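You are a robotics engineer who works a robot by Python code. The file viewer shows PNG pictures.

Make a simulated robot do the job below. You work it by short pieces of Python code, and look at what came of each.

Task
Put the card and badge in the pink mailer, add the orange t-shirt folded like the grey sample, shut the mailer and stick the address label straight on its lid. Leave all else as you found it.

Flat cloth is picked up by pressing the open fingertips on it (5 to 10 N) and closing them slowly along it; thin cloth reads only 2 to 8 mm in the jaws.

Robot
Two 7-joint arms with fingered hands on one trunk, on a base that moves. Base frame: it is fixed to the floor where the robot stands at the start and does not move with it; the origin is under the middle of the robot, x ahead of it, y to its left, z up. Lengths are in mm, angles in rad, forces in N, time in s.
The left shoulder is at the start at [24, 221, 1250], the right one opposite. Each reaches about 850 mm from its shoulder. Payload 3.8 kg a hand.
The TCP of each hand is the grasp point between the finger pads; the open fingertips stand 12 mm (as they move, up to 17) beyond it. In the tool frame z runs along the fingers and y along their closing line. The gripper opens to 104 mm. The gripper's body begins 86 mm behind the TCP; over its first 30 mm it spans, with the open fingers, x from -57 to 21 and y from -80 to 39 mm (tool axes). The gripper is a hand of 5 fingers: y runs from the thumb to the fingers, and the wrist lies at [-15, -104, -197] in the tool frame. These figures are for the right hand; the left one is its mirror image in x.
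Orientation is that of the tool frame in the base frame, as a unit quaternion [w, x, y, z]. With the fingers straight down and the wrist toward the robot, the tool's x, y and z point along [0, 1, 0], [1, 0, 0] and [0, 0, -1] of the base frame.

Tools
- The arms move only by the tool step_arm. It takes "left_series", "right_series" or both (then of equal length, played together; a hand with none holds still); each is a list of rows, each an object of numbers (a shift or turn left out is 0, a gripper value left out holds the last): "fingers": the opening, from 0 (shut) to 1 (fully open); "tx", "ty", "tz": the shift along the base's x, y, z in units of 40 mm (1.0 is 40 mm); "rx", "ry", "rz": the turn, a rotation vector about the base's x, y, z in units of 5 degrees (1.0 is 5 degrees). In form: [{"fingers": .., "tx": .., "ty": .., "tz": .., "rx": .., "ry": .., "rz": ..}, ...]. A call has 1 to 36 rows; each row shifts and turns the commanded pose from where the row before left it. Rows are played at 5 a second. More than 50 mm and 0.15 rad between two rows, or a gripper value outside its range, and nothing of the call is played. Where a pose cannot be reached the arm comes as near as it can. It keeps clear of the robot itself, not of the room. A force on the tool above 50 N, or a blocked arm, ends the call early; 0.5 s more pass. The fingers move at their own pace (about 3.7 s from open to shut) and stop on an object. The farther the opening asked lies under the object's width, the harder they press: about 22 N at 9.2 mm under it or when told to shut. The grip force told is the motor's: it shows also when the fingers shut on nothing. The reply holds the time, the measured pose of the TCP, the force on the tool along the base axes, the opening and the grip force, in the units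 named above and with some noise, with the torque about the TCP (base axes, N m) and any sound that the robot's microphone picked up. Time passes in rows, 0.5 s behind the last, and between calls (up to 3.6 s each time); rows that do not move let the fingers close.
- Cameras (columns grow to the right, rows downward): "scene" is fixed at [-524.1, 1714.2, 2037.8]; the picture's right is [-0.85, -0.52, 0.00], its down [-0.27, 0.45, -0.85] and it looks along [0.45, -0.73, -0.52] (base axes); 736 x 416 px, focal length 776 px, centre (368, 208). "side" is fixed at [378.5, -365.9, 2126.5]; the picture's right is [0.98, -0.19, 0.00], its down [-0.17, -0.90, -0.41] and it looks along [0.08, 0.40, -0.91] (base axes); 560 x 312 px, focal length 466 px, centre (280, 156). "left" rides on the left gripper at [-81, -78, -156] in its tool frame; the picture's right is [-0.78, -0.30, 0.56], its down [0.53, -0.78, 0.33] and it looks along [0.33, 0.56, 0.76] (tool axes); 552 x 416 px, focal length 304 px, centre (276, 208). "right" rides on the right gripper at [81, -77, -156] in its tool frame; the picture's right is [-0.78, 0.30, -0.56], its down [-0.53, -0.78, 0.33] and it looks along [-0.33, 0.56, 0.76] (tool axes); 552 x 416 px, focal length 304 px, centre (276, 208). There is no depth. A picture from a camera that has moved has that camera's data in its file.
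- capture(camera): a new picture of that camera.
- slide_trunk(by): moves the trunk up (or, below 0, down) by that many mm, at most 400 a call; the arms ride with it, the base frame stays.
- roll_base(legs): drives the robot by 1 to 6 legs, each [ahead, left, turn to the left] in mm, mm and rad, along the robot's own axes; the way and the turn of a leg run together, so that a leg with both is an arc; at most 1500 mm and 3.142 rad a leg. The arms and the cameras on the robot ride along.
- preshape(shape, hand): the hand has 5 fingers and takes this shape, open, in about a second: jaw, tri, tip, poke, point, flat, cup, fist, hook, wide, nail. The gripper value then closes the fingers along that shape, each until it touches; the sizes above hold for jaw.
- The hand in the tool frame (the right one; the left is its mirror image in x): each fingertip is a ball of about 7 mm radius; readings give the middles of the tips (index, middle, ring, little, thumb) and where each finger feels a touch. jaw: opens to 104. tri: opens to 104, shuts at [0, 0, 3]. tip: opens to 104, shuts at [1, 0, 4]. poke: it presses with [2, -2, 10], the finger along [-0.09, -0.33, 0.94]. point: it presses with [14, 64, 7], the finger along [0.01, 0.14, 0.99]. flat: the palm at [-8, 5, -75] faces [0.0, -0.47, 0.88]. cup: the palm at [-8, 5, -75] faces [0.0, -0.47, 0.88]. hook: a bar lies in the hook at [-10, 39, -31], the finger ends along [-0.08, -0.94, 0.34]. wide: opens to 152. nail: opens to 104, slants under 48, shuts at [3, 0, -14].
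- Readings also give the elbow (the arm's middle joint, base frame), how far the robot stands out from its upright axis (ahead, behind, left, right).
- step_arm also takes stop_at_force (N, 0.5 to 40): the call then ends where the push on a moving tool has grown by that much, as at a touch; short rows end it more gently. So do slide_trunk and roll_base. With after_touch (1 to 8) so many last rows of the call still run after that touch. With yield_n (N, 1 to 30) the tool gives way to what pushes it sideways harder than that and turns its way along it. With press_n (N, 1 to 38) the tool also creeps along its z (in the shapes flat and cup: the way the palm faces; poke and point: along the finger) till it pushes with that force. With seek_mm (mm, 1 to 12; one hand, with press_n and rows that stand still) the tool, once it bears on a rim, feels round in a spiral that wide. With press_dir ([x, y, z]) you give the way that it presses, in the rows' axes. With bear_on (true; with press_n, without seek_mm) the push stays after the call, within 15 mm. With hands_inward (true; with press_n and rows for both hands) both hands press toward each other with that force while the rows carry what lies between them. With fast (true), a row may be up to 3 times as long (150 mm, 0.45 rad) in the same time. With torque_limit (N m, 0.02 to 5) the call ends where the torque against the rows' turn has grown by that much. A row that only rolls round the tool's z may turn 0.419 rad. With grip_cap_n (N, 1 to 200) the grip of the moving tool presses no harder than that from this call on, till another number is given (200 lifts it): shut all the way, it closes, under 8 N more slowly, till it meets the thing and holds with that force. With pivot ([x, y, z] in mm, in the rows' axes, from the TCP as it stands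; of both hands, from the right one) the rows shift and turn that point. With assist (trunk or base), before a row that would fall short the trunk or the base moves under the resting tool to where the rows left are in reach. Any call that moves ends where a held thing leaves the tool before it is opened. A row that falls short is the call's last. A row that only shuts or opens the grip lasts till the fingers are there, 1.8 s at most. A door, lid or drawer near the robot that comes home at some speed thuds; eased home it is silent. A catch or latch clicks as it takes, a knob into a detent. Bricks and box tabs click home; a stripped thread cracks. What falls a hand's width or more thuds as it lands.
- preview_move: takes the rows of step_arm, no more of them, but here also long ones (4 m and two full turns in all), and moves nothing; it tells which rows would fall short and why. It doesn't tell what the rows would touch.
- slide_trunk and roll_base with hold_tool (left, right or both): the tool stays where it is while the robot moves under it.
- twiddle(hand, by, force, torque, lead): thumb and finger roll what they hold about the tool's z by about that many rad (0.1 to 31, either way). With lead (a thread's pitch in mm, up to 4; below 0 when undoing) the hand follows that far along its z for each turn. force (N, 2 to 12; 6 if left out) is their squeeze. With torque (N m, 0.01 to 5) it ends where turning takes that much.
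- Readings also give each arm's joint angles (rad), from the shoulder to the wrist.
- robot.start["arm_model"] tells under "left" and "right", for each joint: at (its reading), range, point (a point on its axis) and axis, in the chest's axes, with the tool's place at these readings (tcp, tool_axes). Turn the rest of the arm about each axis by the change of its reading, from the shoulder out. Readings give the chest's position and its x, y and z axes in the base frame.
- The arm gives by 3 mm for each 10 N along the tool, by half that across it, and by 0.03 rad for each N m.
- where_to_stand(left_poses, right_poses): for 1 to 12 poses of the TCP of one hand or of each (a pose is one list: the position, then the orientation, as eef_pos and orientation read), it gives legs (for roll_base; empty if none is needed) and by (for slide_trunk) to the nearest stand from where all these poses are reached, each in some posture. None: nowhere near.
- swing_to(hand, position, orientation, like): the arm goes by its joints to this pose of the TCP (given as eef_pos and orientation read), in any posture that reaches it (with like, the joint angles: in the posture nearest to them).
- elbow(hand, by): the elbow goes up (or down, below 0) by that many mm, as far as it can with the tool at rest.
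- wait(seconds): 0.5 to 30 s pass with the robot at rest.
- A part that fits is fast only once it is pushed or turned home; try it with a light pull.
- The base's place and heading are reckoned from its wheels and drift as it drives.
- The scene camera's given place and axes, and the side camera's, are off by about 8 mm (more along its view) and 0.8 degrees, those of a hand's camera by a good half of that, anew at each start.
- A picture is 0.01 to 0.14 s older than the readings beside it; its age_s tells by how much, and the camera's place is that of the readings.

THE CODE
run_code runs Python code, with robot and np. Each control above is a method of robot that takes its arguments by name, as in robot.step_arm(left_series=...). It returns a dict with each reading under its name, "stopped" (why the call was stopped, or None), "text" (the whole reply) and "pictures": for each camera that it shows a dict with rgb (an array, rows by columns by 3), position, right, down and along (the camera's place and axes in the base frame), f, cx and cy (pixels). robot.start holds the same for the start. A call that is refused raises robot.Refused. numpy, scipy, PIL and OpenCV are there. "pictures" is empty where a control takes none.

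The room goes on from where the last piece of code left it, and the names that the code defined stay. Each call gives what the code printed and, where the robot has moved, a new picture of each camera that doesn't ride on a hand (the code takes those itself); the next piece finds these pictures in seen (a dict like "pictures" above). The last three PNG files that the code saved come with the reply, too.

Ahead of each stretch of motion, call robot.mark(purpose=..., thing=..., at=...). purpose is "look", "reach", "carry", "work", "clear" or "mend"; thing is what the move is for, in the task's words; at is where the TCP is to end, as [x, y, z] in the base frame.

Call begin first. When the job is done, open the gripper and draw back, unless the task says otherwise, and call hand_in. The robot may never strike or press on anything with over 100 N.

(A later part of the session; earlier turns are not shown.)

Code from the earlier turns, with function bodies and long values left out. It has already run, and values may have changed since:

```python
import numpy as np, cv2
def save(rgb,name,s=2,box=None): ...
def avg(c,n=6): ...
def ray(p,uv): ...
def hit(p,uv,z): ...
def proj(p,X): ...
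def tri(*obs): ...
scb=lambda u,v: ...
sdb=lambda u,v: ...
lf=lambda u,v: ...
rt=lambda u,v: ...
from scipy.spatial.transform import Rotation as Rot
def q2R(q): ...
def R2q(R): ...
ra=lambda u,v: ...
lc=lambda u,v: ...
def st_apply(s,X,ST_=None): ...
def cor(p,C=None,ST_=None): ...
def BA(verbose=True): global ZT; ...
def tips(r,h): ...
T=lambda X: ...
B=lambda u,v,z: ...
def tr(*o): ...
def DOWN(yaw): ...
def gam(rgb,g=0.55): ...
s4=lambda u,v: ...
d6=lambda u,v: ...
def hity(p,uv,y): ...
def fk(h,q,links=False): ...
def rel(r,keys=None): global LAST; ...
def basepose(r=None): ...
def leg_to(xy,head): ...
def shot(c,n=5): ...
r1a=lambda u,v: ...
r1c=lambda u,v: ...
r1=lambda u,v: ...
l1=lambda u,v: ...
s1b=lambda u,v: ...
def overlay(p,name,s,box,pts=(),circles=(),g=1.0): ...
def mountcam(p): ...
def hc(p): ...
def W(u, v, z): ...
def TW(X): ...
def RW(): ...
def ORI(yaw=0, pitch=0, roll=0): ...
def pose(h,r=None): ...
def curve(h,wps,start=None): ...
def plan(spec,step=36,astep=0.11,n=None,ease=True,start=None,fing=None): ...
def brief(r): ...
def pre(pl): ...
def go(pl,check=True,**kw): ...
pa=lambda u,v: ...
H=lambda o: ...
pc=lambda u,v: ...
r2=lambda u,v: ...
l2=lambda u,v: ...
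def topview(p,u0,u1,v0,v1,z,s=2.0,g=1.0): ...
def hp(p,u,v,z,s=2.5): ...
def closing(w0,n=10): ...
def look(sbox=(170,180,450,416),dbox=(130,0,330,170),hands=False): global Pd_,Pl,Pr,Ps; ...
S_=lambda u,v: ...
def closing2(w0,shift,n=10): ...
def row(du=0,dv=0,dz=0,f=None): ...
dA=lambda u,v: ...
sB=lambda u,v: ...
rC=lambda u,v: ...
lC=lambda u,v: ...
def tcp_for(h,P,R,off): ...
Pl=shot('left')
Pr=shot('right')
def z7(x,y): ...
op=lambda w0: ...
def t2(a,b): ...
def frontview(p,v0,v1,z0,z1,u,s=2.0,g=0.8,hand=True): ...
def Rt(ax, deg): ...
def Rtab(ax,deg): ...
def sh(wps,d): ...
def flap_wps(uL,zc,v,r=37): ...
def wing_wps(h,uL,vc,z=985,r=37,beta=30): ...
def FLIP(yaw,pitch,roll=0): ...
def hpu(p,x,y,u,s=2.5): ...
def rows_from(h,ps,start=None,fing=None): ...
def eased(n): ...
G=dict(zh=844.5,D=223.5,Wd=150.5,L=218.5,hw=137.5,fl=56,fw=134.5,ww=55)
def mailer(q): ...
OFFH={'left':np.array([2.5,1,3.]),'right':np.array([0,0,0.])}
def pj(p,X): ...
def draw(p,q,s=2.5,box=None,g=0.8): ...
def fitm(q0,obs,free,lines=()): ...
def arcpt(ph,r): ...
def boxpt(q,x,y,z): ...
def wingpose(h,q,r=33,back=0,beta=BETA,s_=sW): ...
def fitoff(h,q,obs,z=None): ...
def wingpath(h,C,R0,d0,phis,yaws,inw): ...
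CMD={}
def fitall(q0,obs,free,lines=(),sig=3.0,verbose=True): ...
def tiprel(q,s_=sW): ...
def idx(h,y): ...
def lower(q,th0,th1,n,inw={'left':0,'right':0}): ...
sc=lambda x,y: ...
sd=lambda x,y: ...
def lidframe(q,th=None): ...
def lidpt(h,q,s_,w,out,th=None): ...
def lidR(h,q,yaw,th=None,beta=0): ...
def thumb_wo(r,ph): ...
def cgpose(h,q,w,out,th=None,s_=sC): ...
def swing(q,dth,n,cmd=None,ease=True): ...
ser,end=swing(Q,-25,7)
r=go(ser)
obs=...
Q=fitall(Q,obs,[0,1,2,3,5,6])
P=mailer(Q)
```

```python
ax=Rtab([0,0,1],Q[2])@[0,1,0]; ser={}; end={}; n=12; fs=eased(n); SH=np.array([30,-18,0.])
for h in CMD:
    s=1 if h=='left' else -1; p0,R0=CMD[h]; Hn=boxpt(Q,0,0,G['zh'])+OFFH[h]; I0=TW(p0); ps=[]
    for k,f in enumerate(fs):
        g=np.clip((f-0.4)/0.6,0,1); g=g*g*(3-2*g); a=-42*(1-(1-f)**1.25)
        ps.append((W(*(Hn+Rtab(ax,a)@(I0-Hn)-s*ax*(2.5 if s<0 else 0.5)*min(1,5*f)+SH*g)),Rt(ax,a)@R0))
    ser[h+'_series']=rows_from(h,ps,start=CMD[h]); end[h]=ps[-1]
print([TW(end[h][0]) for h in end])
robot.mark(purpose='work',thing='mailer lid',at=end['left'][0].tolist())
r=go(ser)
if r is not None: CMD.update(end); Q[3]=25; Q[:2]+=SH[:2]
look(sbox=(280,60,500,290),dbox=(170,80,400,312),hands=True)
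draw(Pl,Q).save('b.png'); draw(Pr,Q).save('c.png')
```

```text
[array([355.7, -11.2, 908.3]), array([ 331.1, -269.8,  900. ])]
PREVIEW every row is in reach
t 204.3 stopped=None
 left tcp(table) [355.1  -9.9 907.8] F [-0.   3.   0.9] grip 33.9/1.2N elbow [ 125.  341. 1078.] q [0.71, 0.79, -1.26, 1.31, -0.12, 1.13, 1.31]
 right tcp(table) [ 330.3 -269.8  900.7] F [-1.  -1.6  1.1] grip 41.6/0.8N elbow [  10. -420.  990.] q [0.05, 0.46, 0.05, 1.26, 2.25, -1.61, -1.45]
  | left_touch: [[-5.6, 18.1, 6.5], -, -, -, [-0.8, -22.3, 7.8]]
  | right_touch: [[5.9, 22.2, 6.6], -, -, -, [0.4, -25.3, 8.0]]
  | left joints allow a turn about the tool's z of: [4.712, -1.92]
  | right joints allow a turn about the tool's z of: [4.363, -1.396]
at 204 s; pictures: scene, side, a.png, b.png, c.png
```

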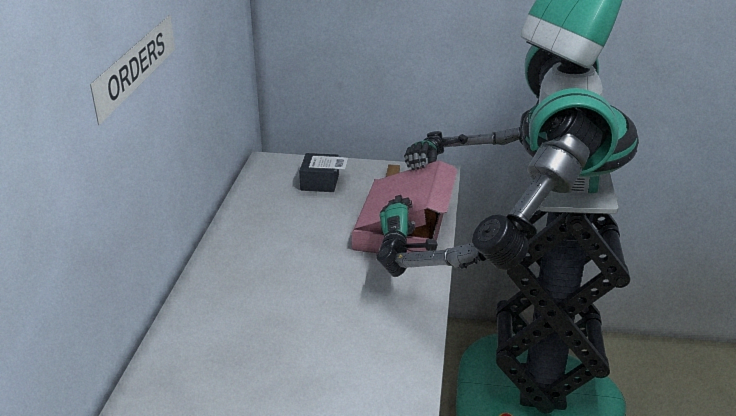

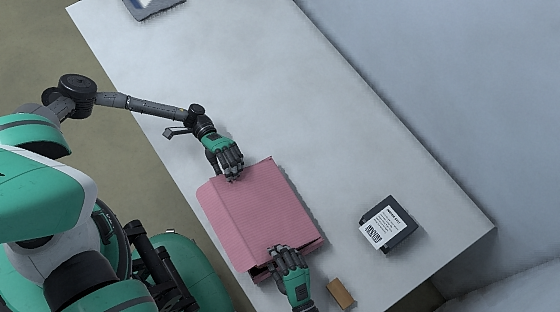

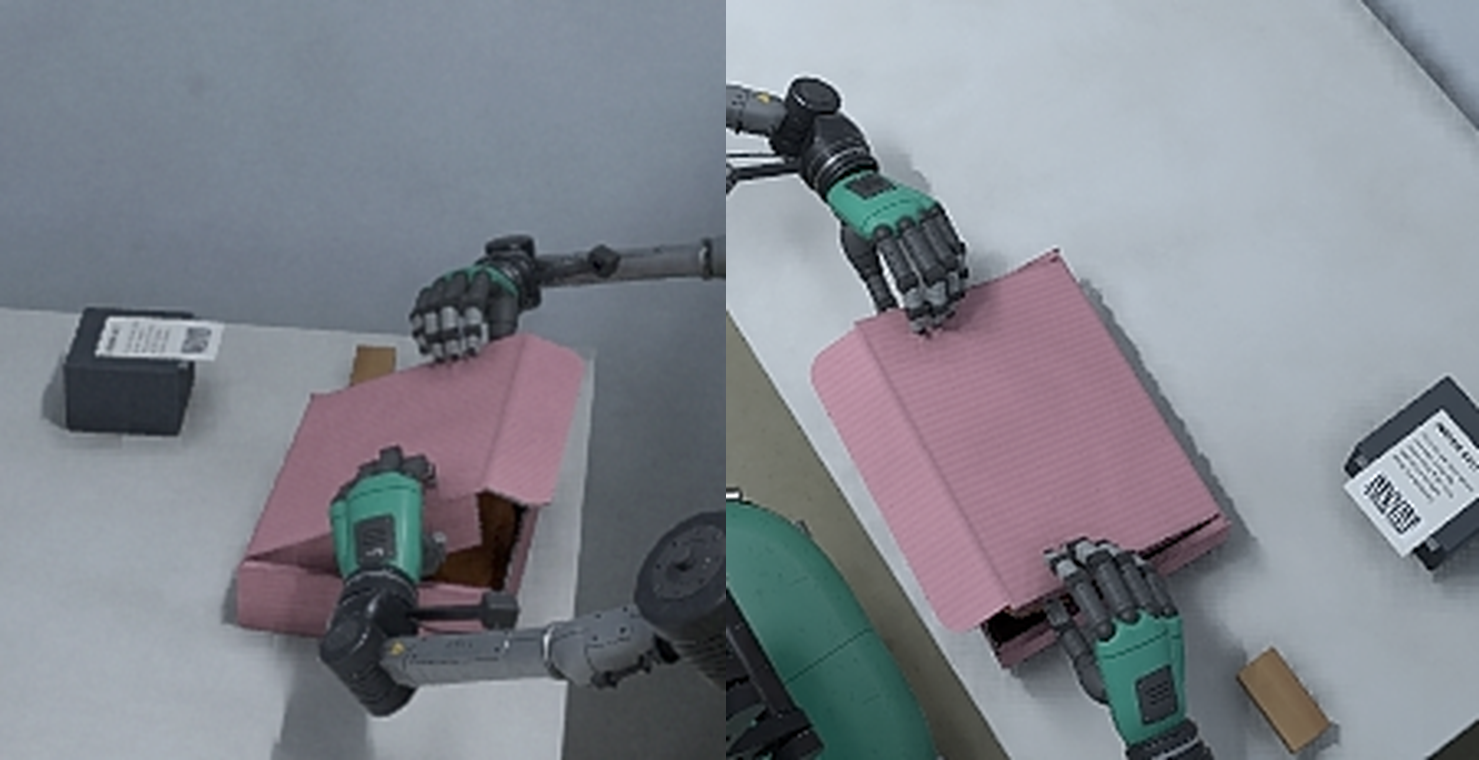

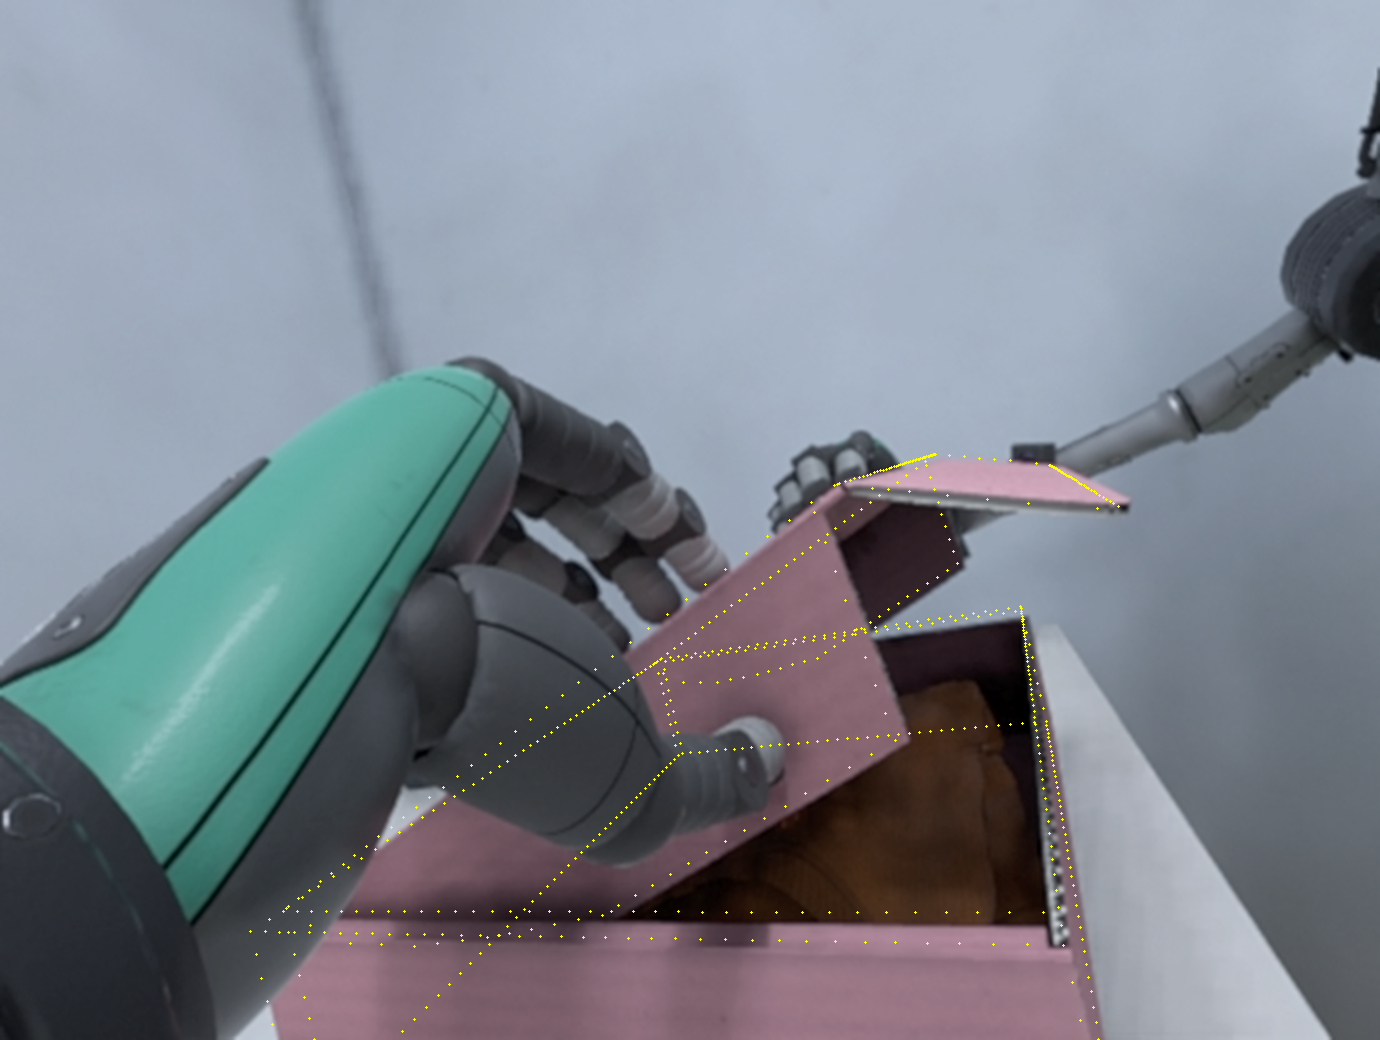

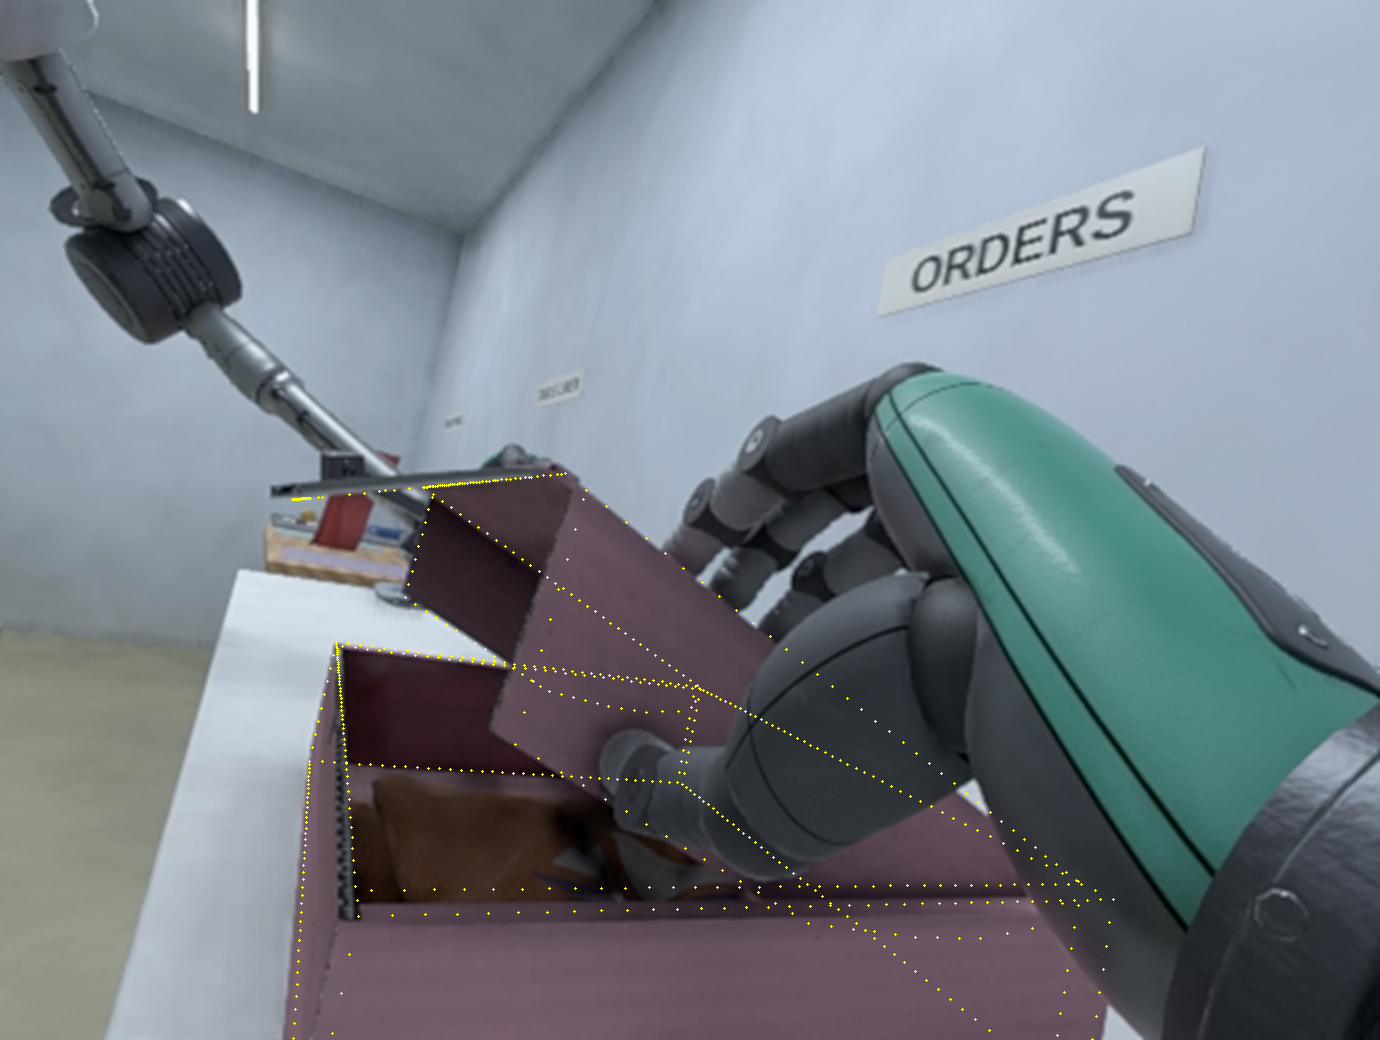

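```python
obs=[(Pl,'wL1',(909,740),2.5),(Pl,'wR1',(964,568),2.5),(Pl,'wL0',(826,514),2.5),(Pl,'NRt',(1028,617),2.5),(Pl,'NLt',(1070,960),2.5),
     (Pr,'cR',(565,473),2.5),(Pr,'wR1',(491,731),2.5),(Pr,'wL1',(405,596),2.5),(Pr,'NLt',(334,644),2.5),(Pr,'NRt',(338,926),2.5),
     (Ps,'FLb',sc(238,625),1),(Ps,'FLt',sc(239,567),1),(Ps,'cL',sc(482,488),1),(Ps,'cR',sc(524,335),1),(Ps,'FRt',sc(312,394),1),
     (Pd_,'FLt',sd(1057,249),1),(Pd_,'NRt',sd(1001,665),1),(Pd_,'cL',sd(856,322),1),(Pd_,'cR',sd(1012,610),1),(Pd_,'FRt',sd(1229,519),1)]
lines=[(Pl,('fL0','fL1'),(1000,504),2.5),(Pr,('fR0','fR1'),(400,488),2.5)]
Q=fitall(Q,obs,[0,1,2,3,4,5,6],lines); tiprel(Q)
P=mailer(Q); print({k:P[k].round().tolist() for k in('NLb','NRb','FLb','FRb')})
draw(Pl,Q,4,(280,160,500,416),0.7).save('b.png'); draw(Pr,Q,4,(80,160,330,416),0.7).save('c.png'); draw(Pd_,Q,5,(180,120,380,312)).save('a.png')
for h in CMD: print(h,TW(pose(h)[0])-TW(CMD[h][0]))
```

```text
q [ 494.8 -145.1   -4.1   25.3   43.2  105.2   99.8] off [ 2.7 -2.3  3.5] [ 0.7 -2.9 -0.7]
res [-1.  -0.1 -0.4 -0.2 -0.5  1.1  0.5 -2.6  2.2 -0.2 -2.8  0.1  1.4 -0.1 -0.3  0.7 -0.1  0.3  0.4 -0.2  0.8  1.8  0.5 -0.9 -0.6  0.2  1.1 -2.1  0.6 -1.4 -0.7
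 -0.9  0.1 -2.1  0.2 -0.1  2.  -0.7  1.   3.1 -0.3 -0.3]
left (s,w,out) [[169.1, -6.5, -25.2], [153.0, -9.0, -23.6], [135.6, -7.5, -19.1], [123.3, -15.7, -7.7], [162.5, 35.6, -0.9]]
right (s,w,out) [[172.1, -8.3, -19.9], [156.1, -8.8, -17.6], [138.2, -8.3, -12.7], [125.0, -14.7, -0.8], [163.8, 43.4, 4.8]]
{'NLb': [283.0, 21.0, 779.0], 'NRb': [261.0, -279.0, 779.0], 'FLb': [507.0, 5.0, 779.0], 'FRb': [485.0, -295.0, 779.0]}
left [-0.6  1.3 -0.5]
right [-0.7  0.1  0.7]
at 204 s; pictures: b.png, c.png, a.png
```

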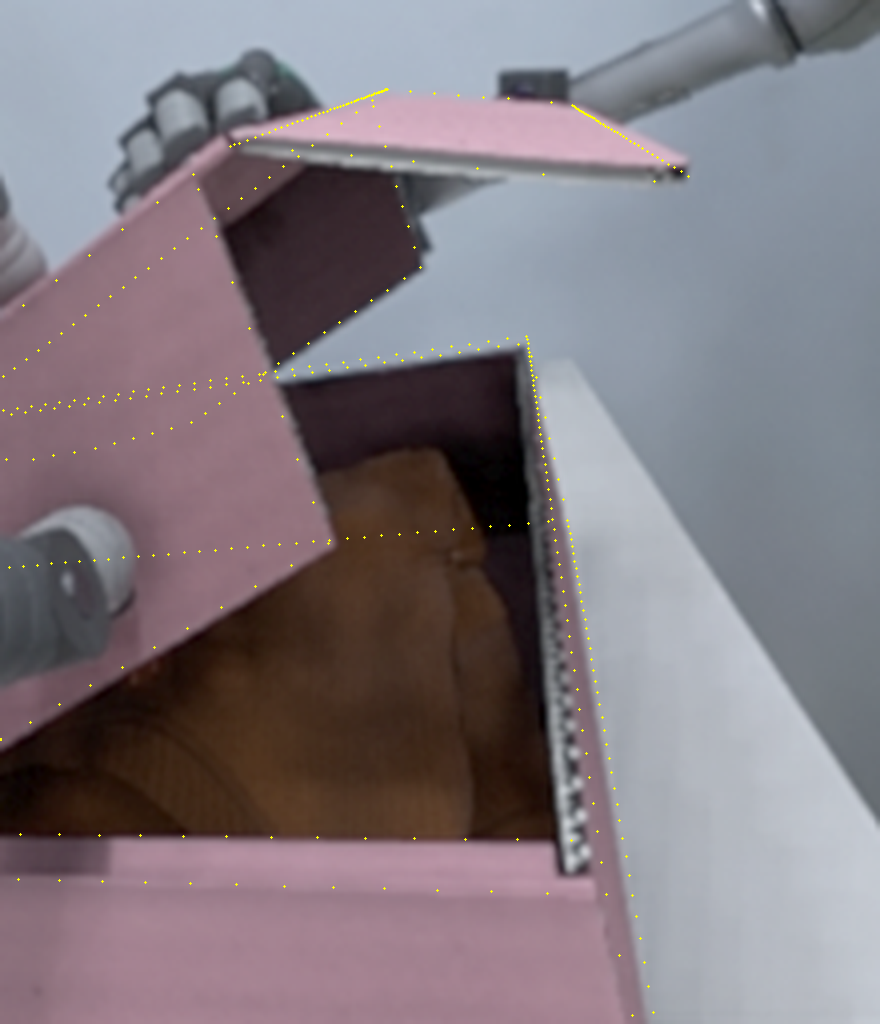

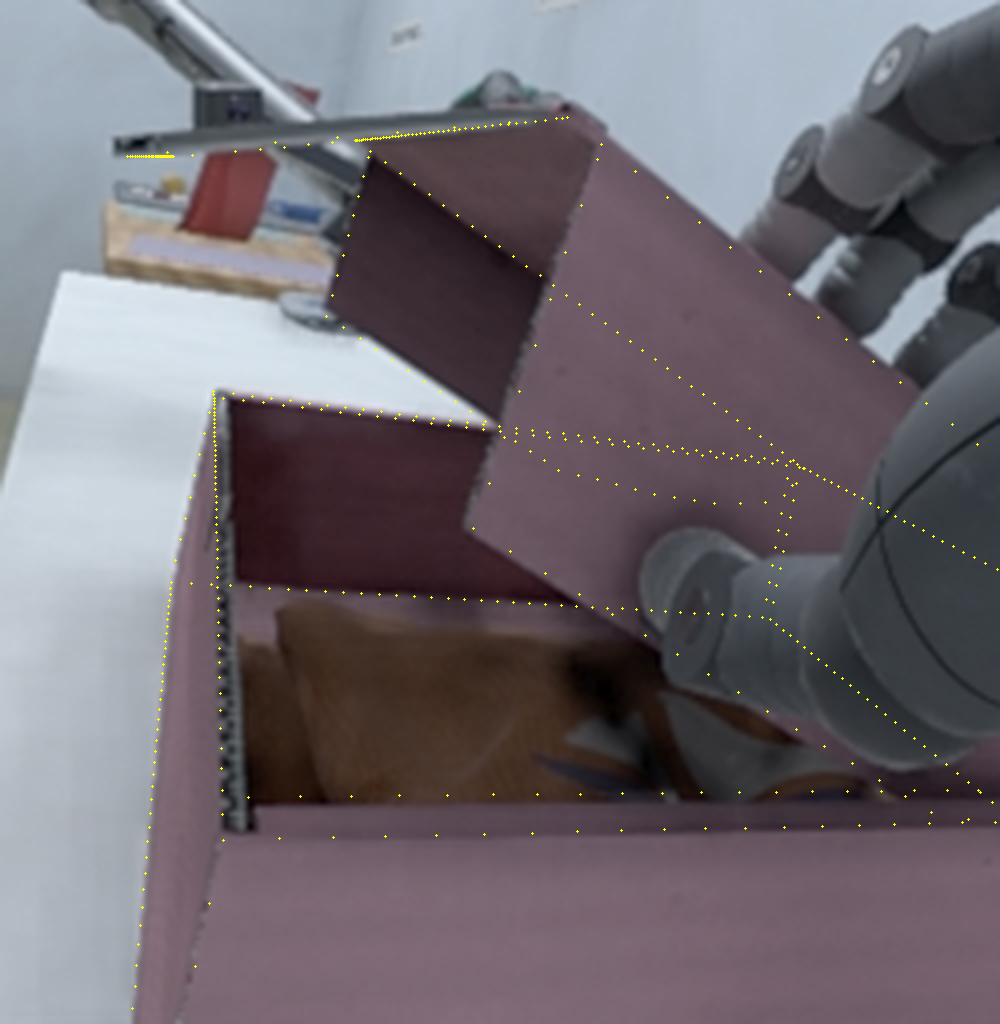

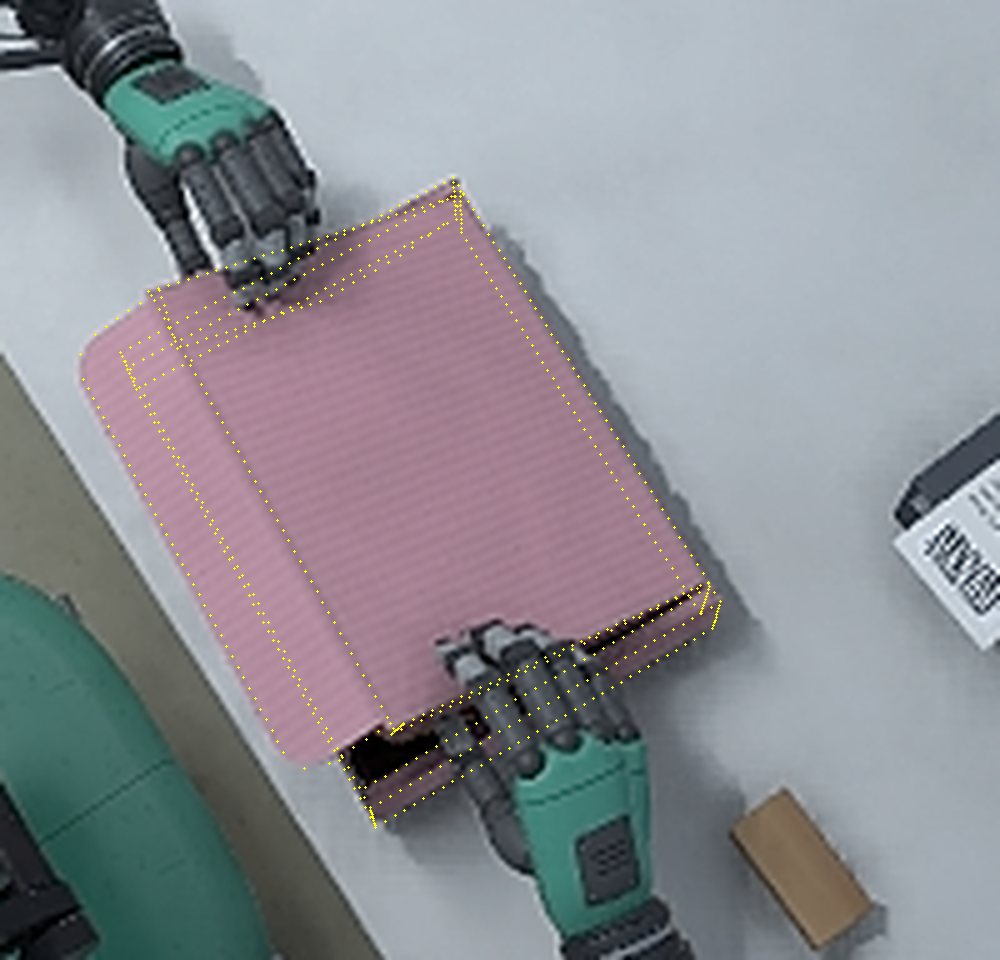

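```python
G['D']=222.5
gB=75; DB=gB+14.5
def bpt(h,q,x,z,y=0): return boxpt(q,x,y,G['zh']+z)+OFFH[h]
def lid_xz(s_,w,th): t=np.radians(th); return np.array([-s_*np.cos(t)-w*np.sin(t),s_*np.sin(t)-w*np.cos(t)])
def flappose(q,th,ph,r,toff=9.5,wf=-11.0,y=0):
    a=np.radians(ph); sT=G['L']+r*np.cos(a)+toff*np.sin(a); wT=r*np.sin(a)-toff*np.cos(a)
    sF=sT-np.sqrt(DB**2-(wT-wf)**2); Tx=lid_xz(sT,wT,th); Fx=lid_xz(sF,wf,th)
    return tfpose(q,Tx,Fx,y),(Tx,Fx,sF)
def tfpose(q,Tx,Fx,y=0):
    d=Fx-Tx; R=ORI(q[2],np.degrees(np.arctan2(d[1],d[0]))); return W(*bpt('left',q,*Tx,y))-R@np.array([0,-(gB/2+7.5),3.0]),R
B0,inf=flappose(Q,25.3,43,45,toff=15); print(TW(B0[0]),inf)
seq=[flappose(Q,th,ph,r)[0] for th,ph,r in[(24,60,43),(22,80,40),(19,106,36),(12,106,36)]]+[tfpose(Q,np.array([-234,11.]),np.array([-145,10.]))]
print([TW(p).round().tolist() for p,R in seq])
pL,RL=CMD['left']; H0,e,n_,yb=lidframe(Q)
R1=Rt(e,0)@RL
via=[(W(*(TW(pL)+18*yb-22*n_)),RL),(W(*(TW(pL)+[-8,10,70])),ORI(-70,30,8)),(W(*(TW(B0[0])+[8,55,52])),ORI(-28,6,2)),(W(*(TW(B0[0])+[0,8,22])),ORI(-7,0)),B0]
pre(plan({'left':via+seq},n=34,start={'left':CMD['left']}))
RA=ORI(Q[2]+90-3,8); gA=70
def stoppose(q,gap,z=-22): return W(*bpt('right',q,2+8+gap+3,z,0)),RA
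A0=stoppose(Q,1); pR,RR_=CMD['right']
viaR=[(W(*(TW(pR)-18*yb-22*n_)),RR_),(W(*(TW(pR)+[55,-5,58])),ORI(84,38,-10)),(W(*(TW(A0[0])+[-15,-25,85])),ORI(83,12,-2)),(W(*(TW(A0[0])+[6,0,40])),RA),A0]
pre(plan({'right':viaR},n=20,start={'right':CMD['right']}))
print(np.round(RW().T@RL,2),np.round(RW().T@RR_,2)); print(np.round(RW().T@ORI(-70,30,8),2),np.round(RW().T@ORI(84,38,-10),2))
```

```text
[ 298.2 -133.   940.9] (array([-245.,   94.]), array([-155.8,   85.8]), np.float64(177.57808863387132))
[[303.0, -133.0, 926.0], [310.0, -134.0, 913.0], [323.0, -135.0, 897.0], [318.0, -134.0, 876.0], [309.0, -134.0, 862.0]]
PREVIEW every row is in reach
PREVIEW every row is in reach
[[ 0.9  0.3 -0.2]
 [-0.  -0.5 -0.9]
 [-0.3  0.8 -0.5]] [[-0.9  0.4 -0. ]
 [ 0.1  0.4  0.9]
 [ 0.3  0.8 -0.4]]
[[ 0.9  0.2  0.3]
 [ 0.3 -0.8 -0.4]
 [ 0.1  0.5 -0.9]] [[-1.  -0.   0.2]
 [ 0.1  0.8  0.6]
 [-0.2  0.6 -0.8]]
at 204 s; pictures: scene, side
```

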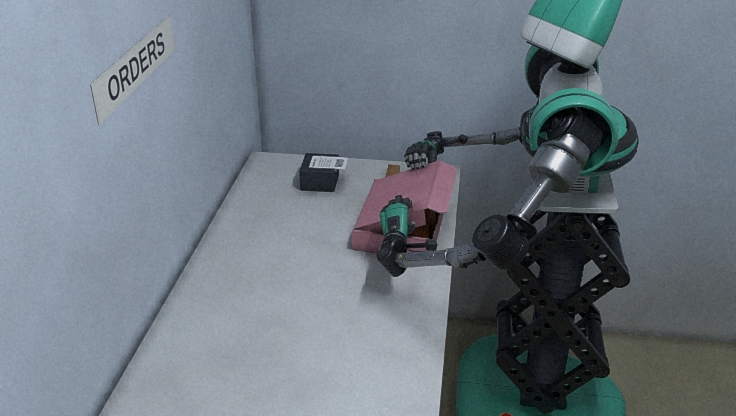

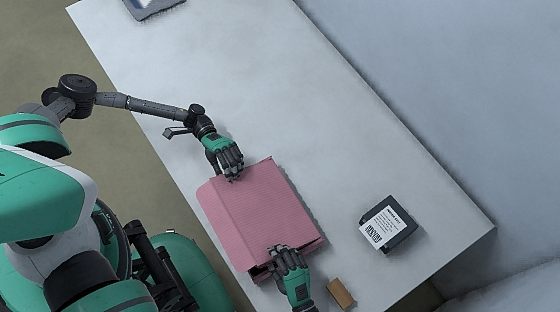

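```python
def play(h,rows,start,g0):
    p,R=start; g=g0; tgt=g0; out=[]
    for r_ in rows:
        if 'fingers' in r_: tgt=r_['fingers']*104
        g=g+np.clip(tgt-g,-5.6,5.6)
        p=p+40*np.array([r_.get(k,0) for k in('tx','ty','tz')]); R=Rot.from_rotvec(np.radians(5)*np.array([r_.get(k,0) for k in('rx','ry','rz')])).as_matrix()@R
        m=-1 if h=='left' else 1
        loc=np.array([[m*6,g/2+7,4],[-m*28,g/2+8,0],[-m*43,g/2+9,-12],[0,-g/2-7.5,3],[0,-g/4-38,-35]])
        out.append(np.array([TW(p+R@l)-OFFH[h] for l in loc]))
    return out
def inlid(q,X):
    H0,e,n,y=lidframe(q); X=X-H0; return np.c_[X@e,X@n,X@y]
via=[(W(*(TW(pL)+20*yb-20*n_)),RL),(W(*(TW(pL)+[-10,18,68])),ORI(-70,32,10)),(W(*(TW(B0[0])+[10,70,52])),ORI(-30,7,2)),(W(*(TW(B0[0])+[0,10,24])),ORI(-8,-2)),B0]
plB=plan({'left':via},step=32,astep=0.125,start={'left':CMD['left']},fing={'left':[(0.2,gB/104)]})
for X in play('left',plB['left_series'],CMD['left'],34): print(inlid(Q,X).round().astype(int).tolist())
```

```text
[[169, -19, 122], [135, -24, 126], [121, -32, 137], [161, 23, 146], [162, 24, 190]]
[[175, -38, 130], [142, -44, 135], [128, -53, 146], [166, 3, 155], [169, 3, 199]]
[[181, -45, 128], [148, -53, 135], [136, -63, 147], [172, -6, 156], [178, -8, 200]]
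[[185, -48, 126], [154, -59, 135], [143, -70, 147], [176, -12, 158], [186, -16, 200]]
[[189, -52, 123], [159, -66, 134], [150, -79, 145], [180, -14, 161], [194, -21, 201]]
[[192, -56, 119], [165, -72, 131], [157, -85, 143], [184, -17, 164], [201, -26, 202]]
[[196, -58, 115], [170, -77, 128], [165, -92, 139], [189, -19, 167], [209, -30, 202]]
[[200, -61, 111], [176, -81, 125], [173, -97, 136], [195, -22, 170], [219, -35, 201]]
[[206, -65, 105], [184, -85, 121], [181, -101, 131], [208, -24, 170], [235, -39, 197]]
[[208, -67, 95], [187, -87, 113], [184, -103, 124], [220, -23, 164], [249, -40, 186]]
[[208, -69, 85], [187, -88, 106], [185, -103, 117], [231, -22, 156], [261, -41, 174]]
[[207, -70, 76], [188, -86, 99], [186, -102, 111], [241, -22, 145], [271, -43, 160]]
[[207, -69, 69], [189, -84, 94], [188, -99, 106], [250, -23, 132], [280, -45, 145]]
[[206, -68, 61], [190, -82, 88], [189, -96, 100], [258, -23, 118], [288, -47, 129]]
[[205, -66, 53], [192, -79, 82], [191, -93, 94], [265, -23, 103], [295, -48, 111]]
[[204, -65, 44], [193, -75, 74], [194, -89, 88], [272, -23, 87], [301, -50, 92]]
[[202, -60, 32], [194, -69, 64], [195, -82, 78], [275, -20, 66], [303, -47, 69]]
[[198, -51, 18], [193, -58, 51], [195, -71, 65], [276, -13, 42], [303, -41, 45]]
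[[192, -39, 5], [190, -44, 38], [192, -56, 53], [273, -3, 20], [299, -33, 21]]
[[183, -22, -3], [183, -26, 31], [186, -38, 46], [266, 10, 5], [291, -21, 5]]
[[177, -10, -6], [178, -14, 28], [181, -26, 43], [262, 19, 0], [286, -12, 0]]
at 204 s; pictures: none, as the robot has not moved
```

```python
pR,RR_=CMD['right']; oI=np.array([5.9,27,5.0]); Ii=pR+RR_@oI; th_=np.array([0,-28.5,3.])
best=max([(-((Rt(e,a)@RR_@(th_-oI))@(RW()@yb)),a) for a in(-10,10)]); aR=best[1]; print(best)
ps=[(Ii-Rt(e,aR*f)@RR_@oI,Rt(e,aR*f)@RR_) for f in(0.45,0.85,1)]
rr=rows_from('right',ps,start=CMD['right']); rr+=[{}]*(len(plB['left_series'])-3)
robot.mark(purpose='reach',thing='mailer lid tuck flap',at=B0[0].tolist())
r=go({'left_series':plB['left_series'],'right_series':rr})
if r is not None: CMD['left']=B0; CMD['right']=ps[-1]
look(sbox=(280,60,500,290),dbox=(170,80,400,312),hands=True)
draw(Pl,Q).save('b.png'); draw(Pr,Q).save('c.png'); print(r['left_fingertips'])
```

```text
(np.float64(32.05512648315652), 10)
PREVIEW every row is in reach
t 209.5 stopped=None
 left tcp(table) [ 297.7 -132.3  940.5] F [-0.3 -0.5  1.2] grip 75.9/0.1N elbow [ 268.  179. 1291.] q [1.8, 0.18, -2.02, 2.07, 0.97, -1.3, 1.99]
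 right tcp(table) [ 331.8 -272.6  902.4] F [0.7 0.3 0.6] grip 41.6/0.1N elbow [  16. -441. 1004.] q [0.08, 0.55, -0.01, 1.32, 2.18, -1.58, -1.4]
  | left_touch: [-, [7.8, 44.8, 13.2], -, -, -]
  | right_touch: [[6.5, 22.3, 7.5], -, -, -, -]
  | left joints allow a turn about the tool's z of: [1.047, -1.396]
  | right joints allow a turn about the tool's z of: [4.189, -1.571]
[[-6.1, 43.4, 3.4], [11.2, 44.1, 4.3], [27.7, 45.7, -0.7], [42.4, 46.0, -13.8], [-0.1, -46.7, 3.0]]
at 210 s; pictures: scene, side, a.png, b.png, c.png
```

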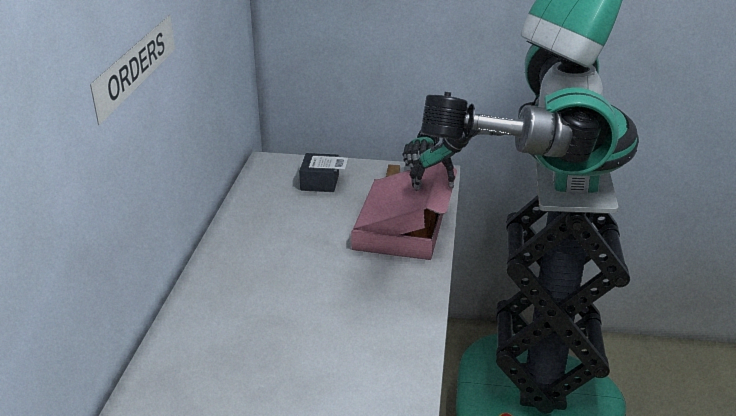

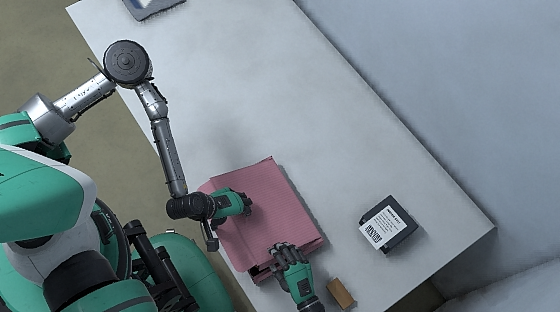

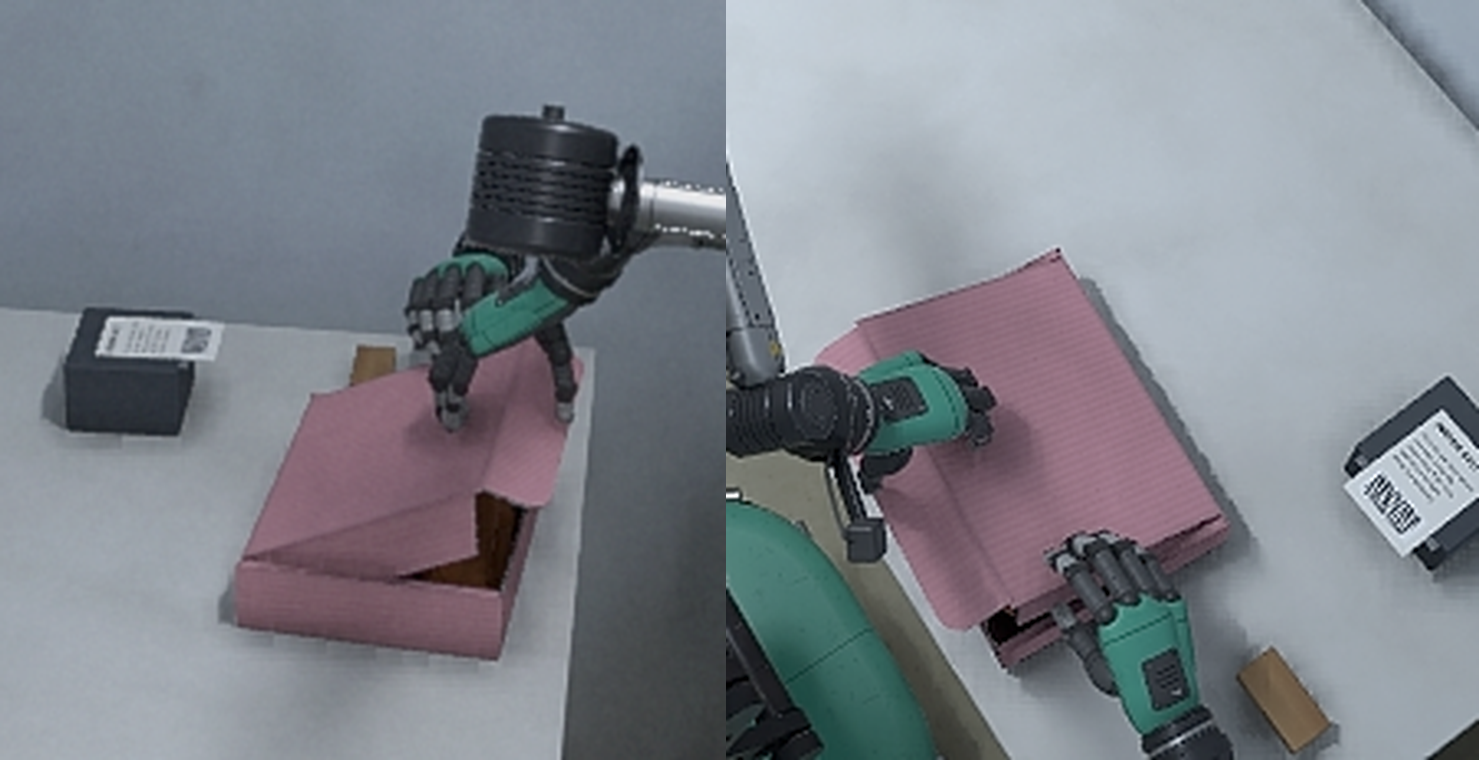

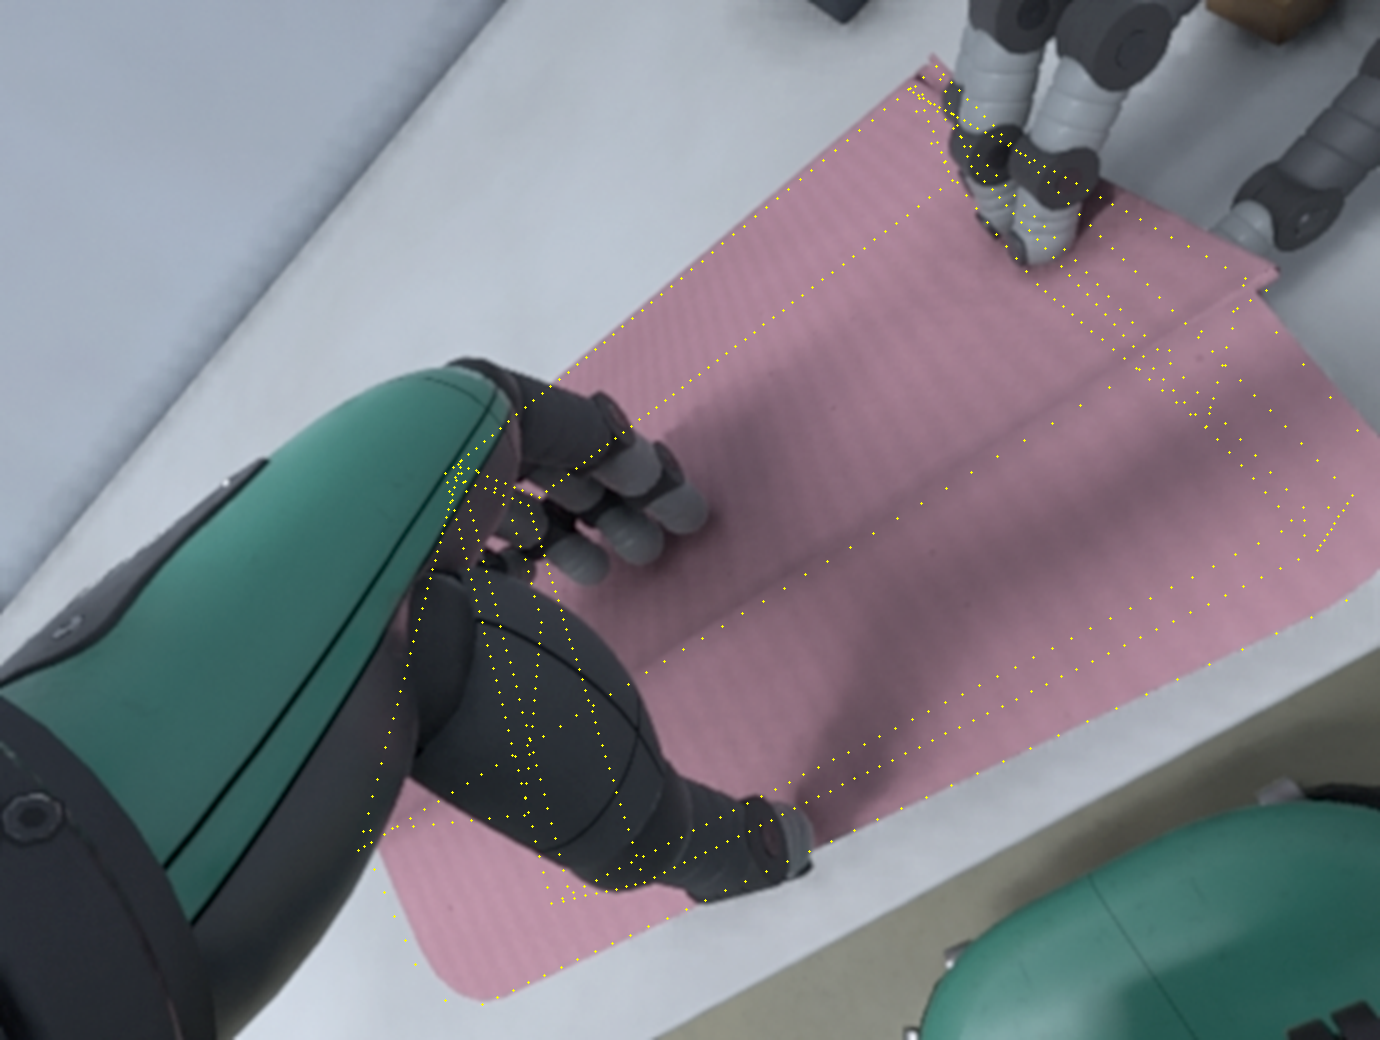

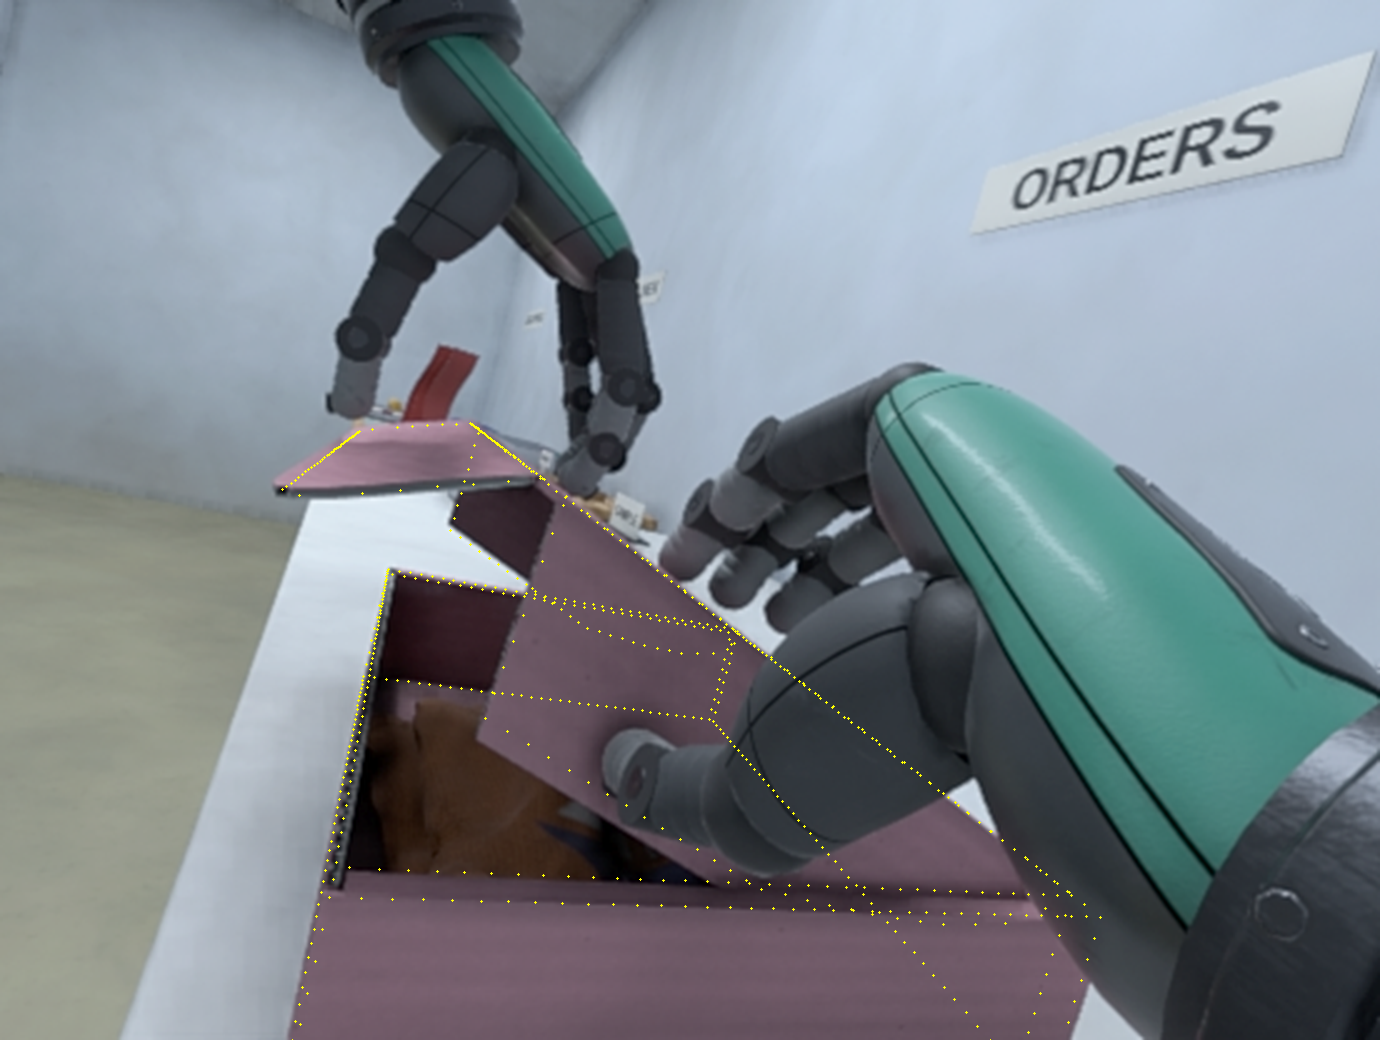

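```python
RA=ORI(Q[2]+87,8); A0=(W(*bpt('right',Q,16.5,-22,0)),RA); pR,RR_=CMD['right']
viaR=[(W(*(TW(pR)-14*yb-22*n_+[12,0,0])),RR_),(W(*(TW(pR)+[62,-4,52])),ORI(84,42,-10)),(W(*(TW(A0[0])+[-20,-45,88])),ORI(83,15,-2)),(W(*(TW(A0[0])+[8,-2,42])),RA),A0]
plA=plan({'right':viaR},step=32,astep=0.125,start={'right':CMD['right']},fing={'right':[(0.35,70/104)]})
for X in play('right',plA['right_series'],CMD['right'],42): print(inlid(Q,X).round().astype(int).tolist())
```

```text
[[167, -21, -125], [133, -27, -129], [119, -35, -139], [158, 25, -157], [160, 22, -200]]
[[158, -44, -130], [124, -51, -134], [110, -60, -144], [148, 2, -163], [150, -2, -205]]
[[156, -54, -128], [123, -65, -132], [111, -75, -142], [142, -11, -162], [145, -17, -205]]
[[156, -59, -125], [125, -73, -129], [113, -86, -139], [138, -20, -162], [143, -27, -204]]
[[155, -63, -122], [126, -80, -126], [116, -94, -135], [134, -27, -161], [140, -36, -203]]
[[154, -68, -117], [126, -88, -120], [119, -104, -129], [128, -33, -162], [137, -44, -202]]
[[142, -75, -107], [117, -98, -110], [110, -114, -117], [113, -42, -159], [124, -55, -196]]
[[117, -78, -84], [91, -100, -87], [84, -117, -93], [91, -46, -145], [104, -64, -180]]
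[[92, -78, -60], [66, -99, -63], [59, -116, -68], [70, -48, -130], [85, -70, -161]]
[[68, -74, -36], [41, -95, -38], [33, -112, -42], [50, -48, -114], [66, -74, -141]]
[[44, -68, -14], [16, -87, -16], [9, -105, -19], [32, -48, -95], [48, -76, -119]]
[[23, -58, 9], [-5, -77, 7], [-13, -94, 4], [14, -43, -74], [30, -73, -95]]
[[4, -45, 30], [-25, -64, 29], [-33, -81, 27], [-3, -34, -54], [13, -66, -73]]
[[-12, -22, 42], [-41, -41, 40], [-50, -58, 39], [-18, -13, -42], [-2, -45, -61]]
[[-19, 1, 43], [-48, -17, 41], [-56, -35, 40], [-25, 10, -41], [-8, -22, -60]]
[[-20, 13, 42], [-49, -5, 41], [-57, -23, 40], [-26, 22, -42], [-10, -10, -60]]
at 210 s; pictures: none, as the robot has not moved
```

```python
robot.mark(purpose='reach',thing='mailer back wall',at=A0[0].tolist())
r=go(plA)
if r is not None: CMD['right']=A0
look(sbox=(280,60,500,290),dbox=(170,80,400,312),hands=True)
draw(Pl,Q).save('b.png'); draw(Pr,Q).save('c.png'); print(r['right_fingertips'])
```

```text
PREVIEW every row is in reach
t 213.4 stopped=None
 left tcp(table) [ 297.8 -132.4  940.6] F [-0.1 -0.4  0.6] grip 76.3/0.0N elbow [ 268.  179. 1291.] q [1.8, 0.18, -2.02, 2.07, 0.96, -1.3, 1.99]
 right tcp(table) [ 511.9 -148.8  821.6] F [0.1 0.2 0.1] grip 69.3/0.1N elbow [ 194. -344. 1060.] q [0.8, 0.25, -0.58, 0.86, 1.32, -1.25, -1.37]
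  | left_touch: [-, [7.1, 45.6, 12.3], -, -, -]
  | right joints allow a turn about the tool's z of: [1.745, -0.349]
[[6.3, 42.3, 4.0], [-10.8, 41.8, 4.0], [-28.0, 41.2, 0.1], [-43.0, 44.0, -13.7], [0.5, -43.5, 2.7]]
at 213 s; pictures: scene, side, a.png, b.png, c.png
```

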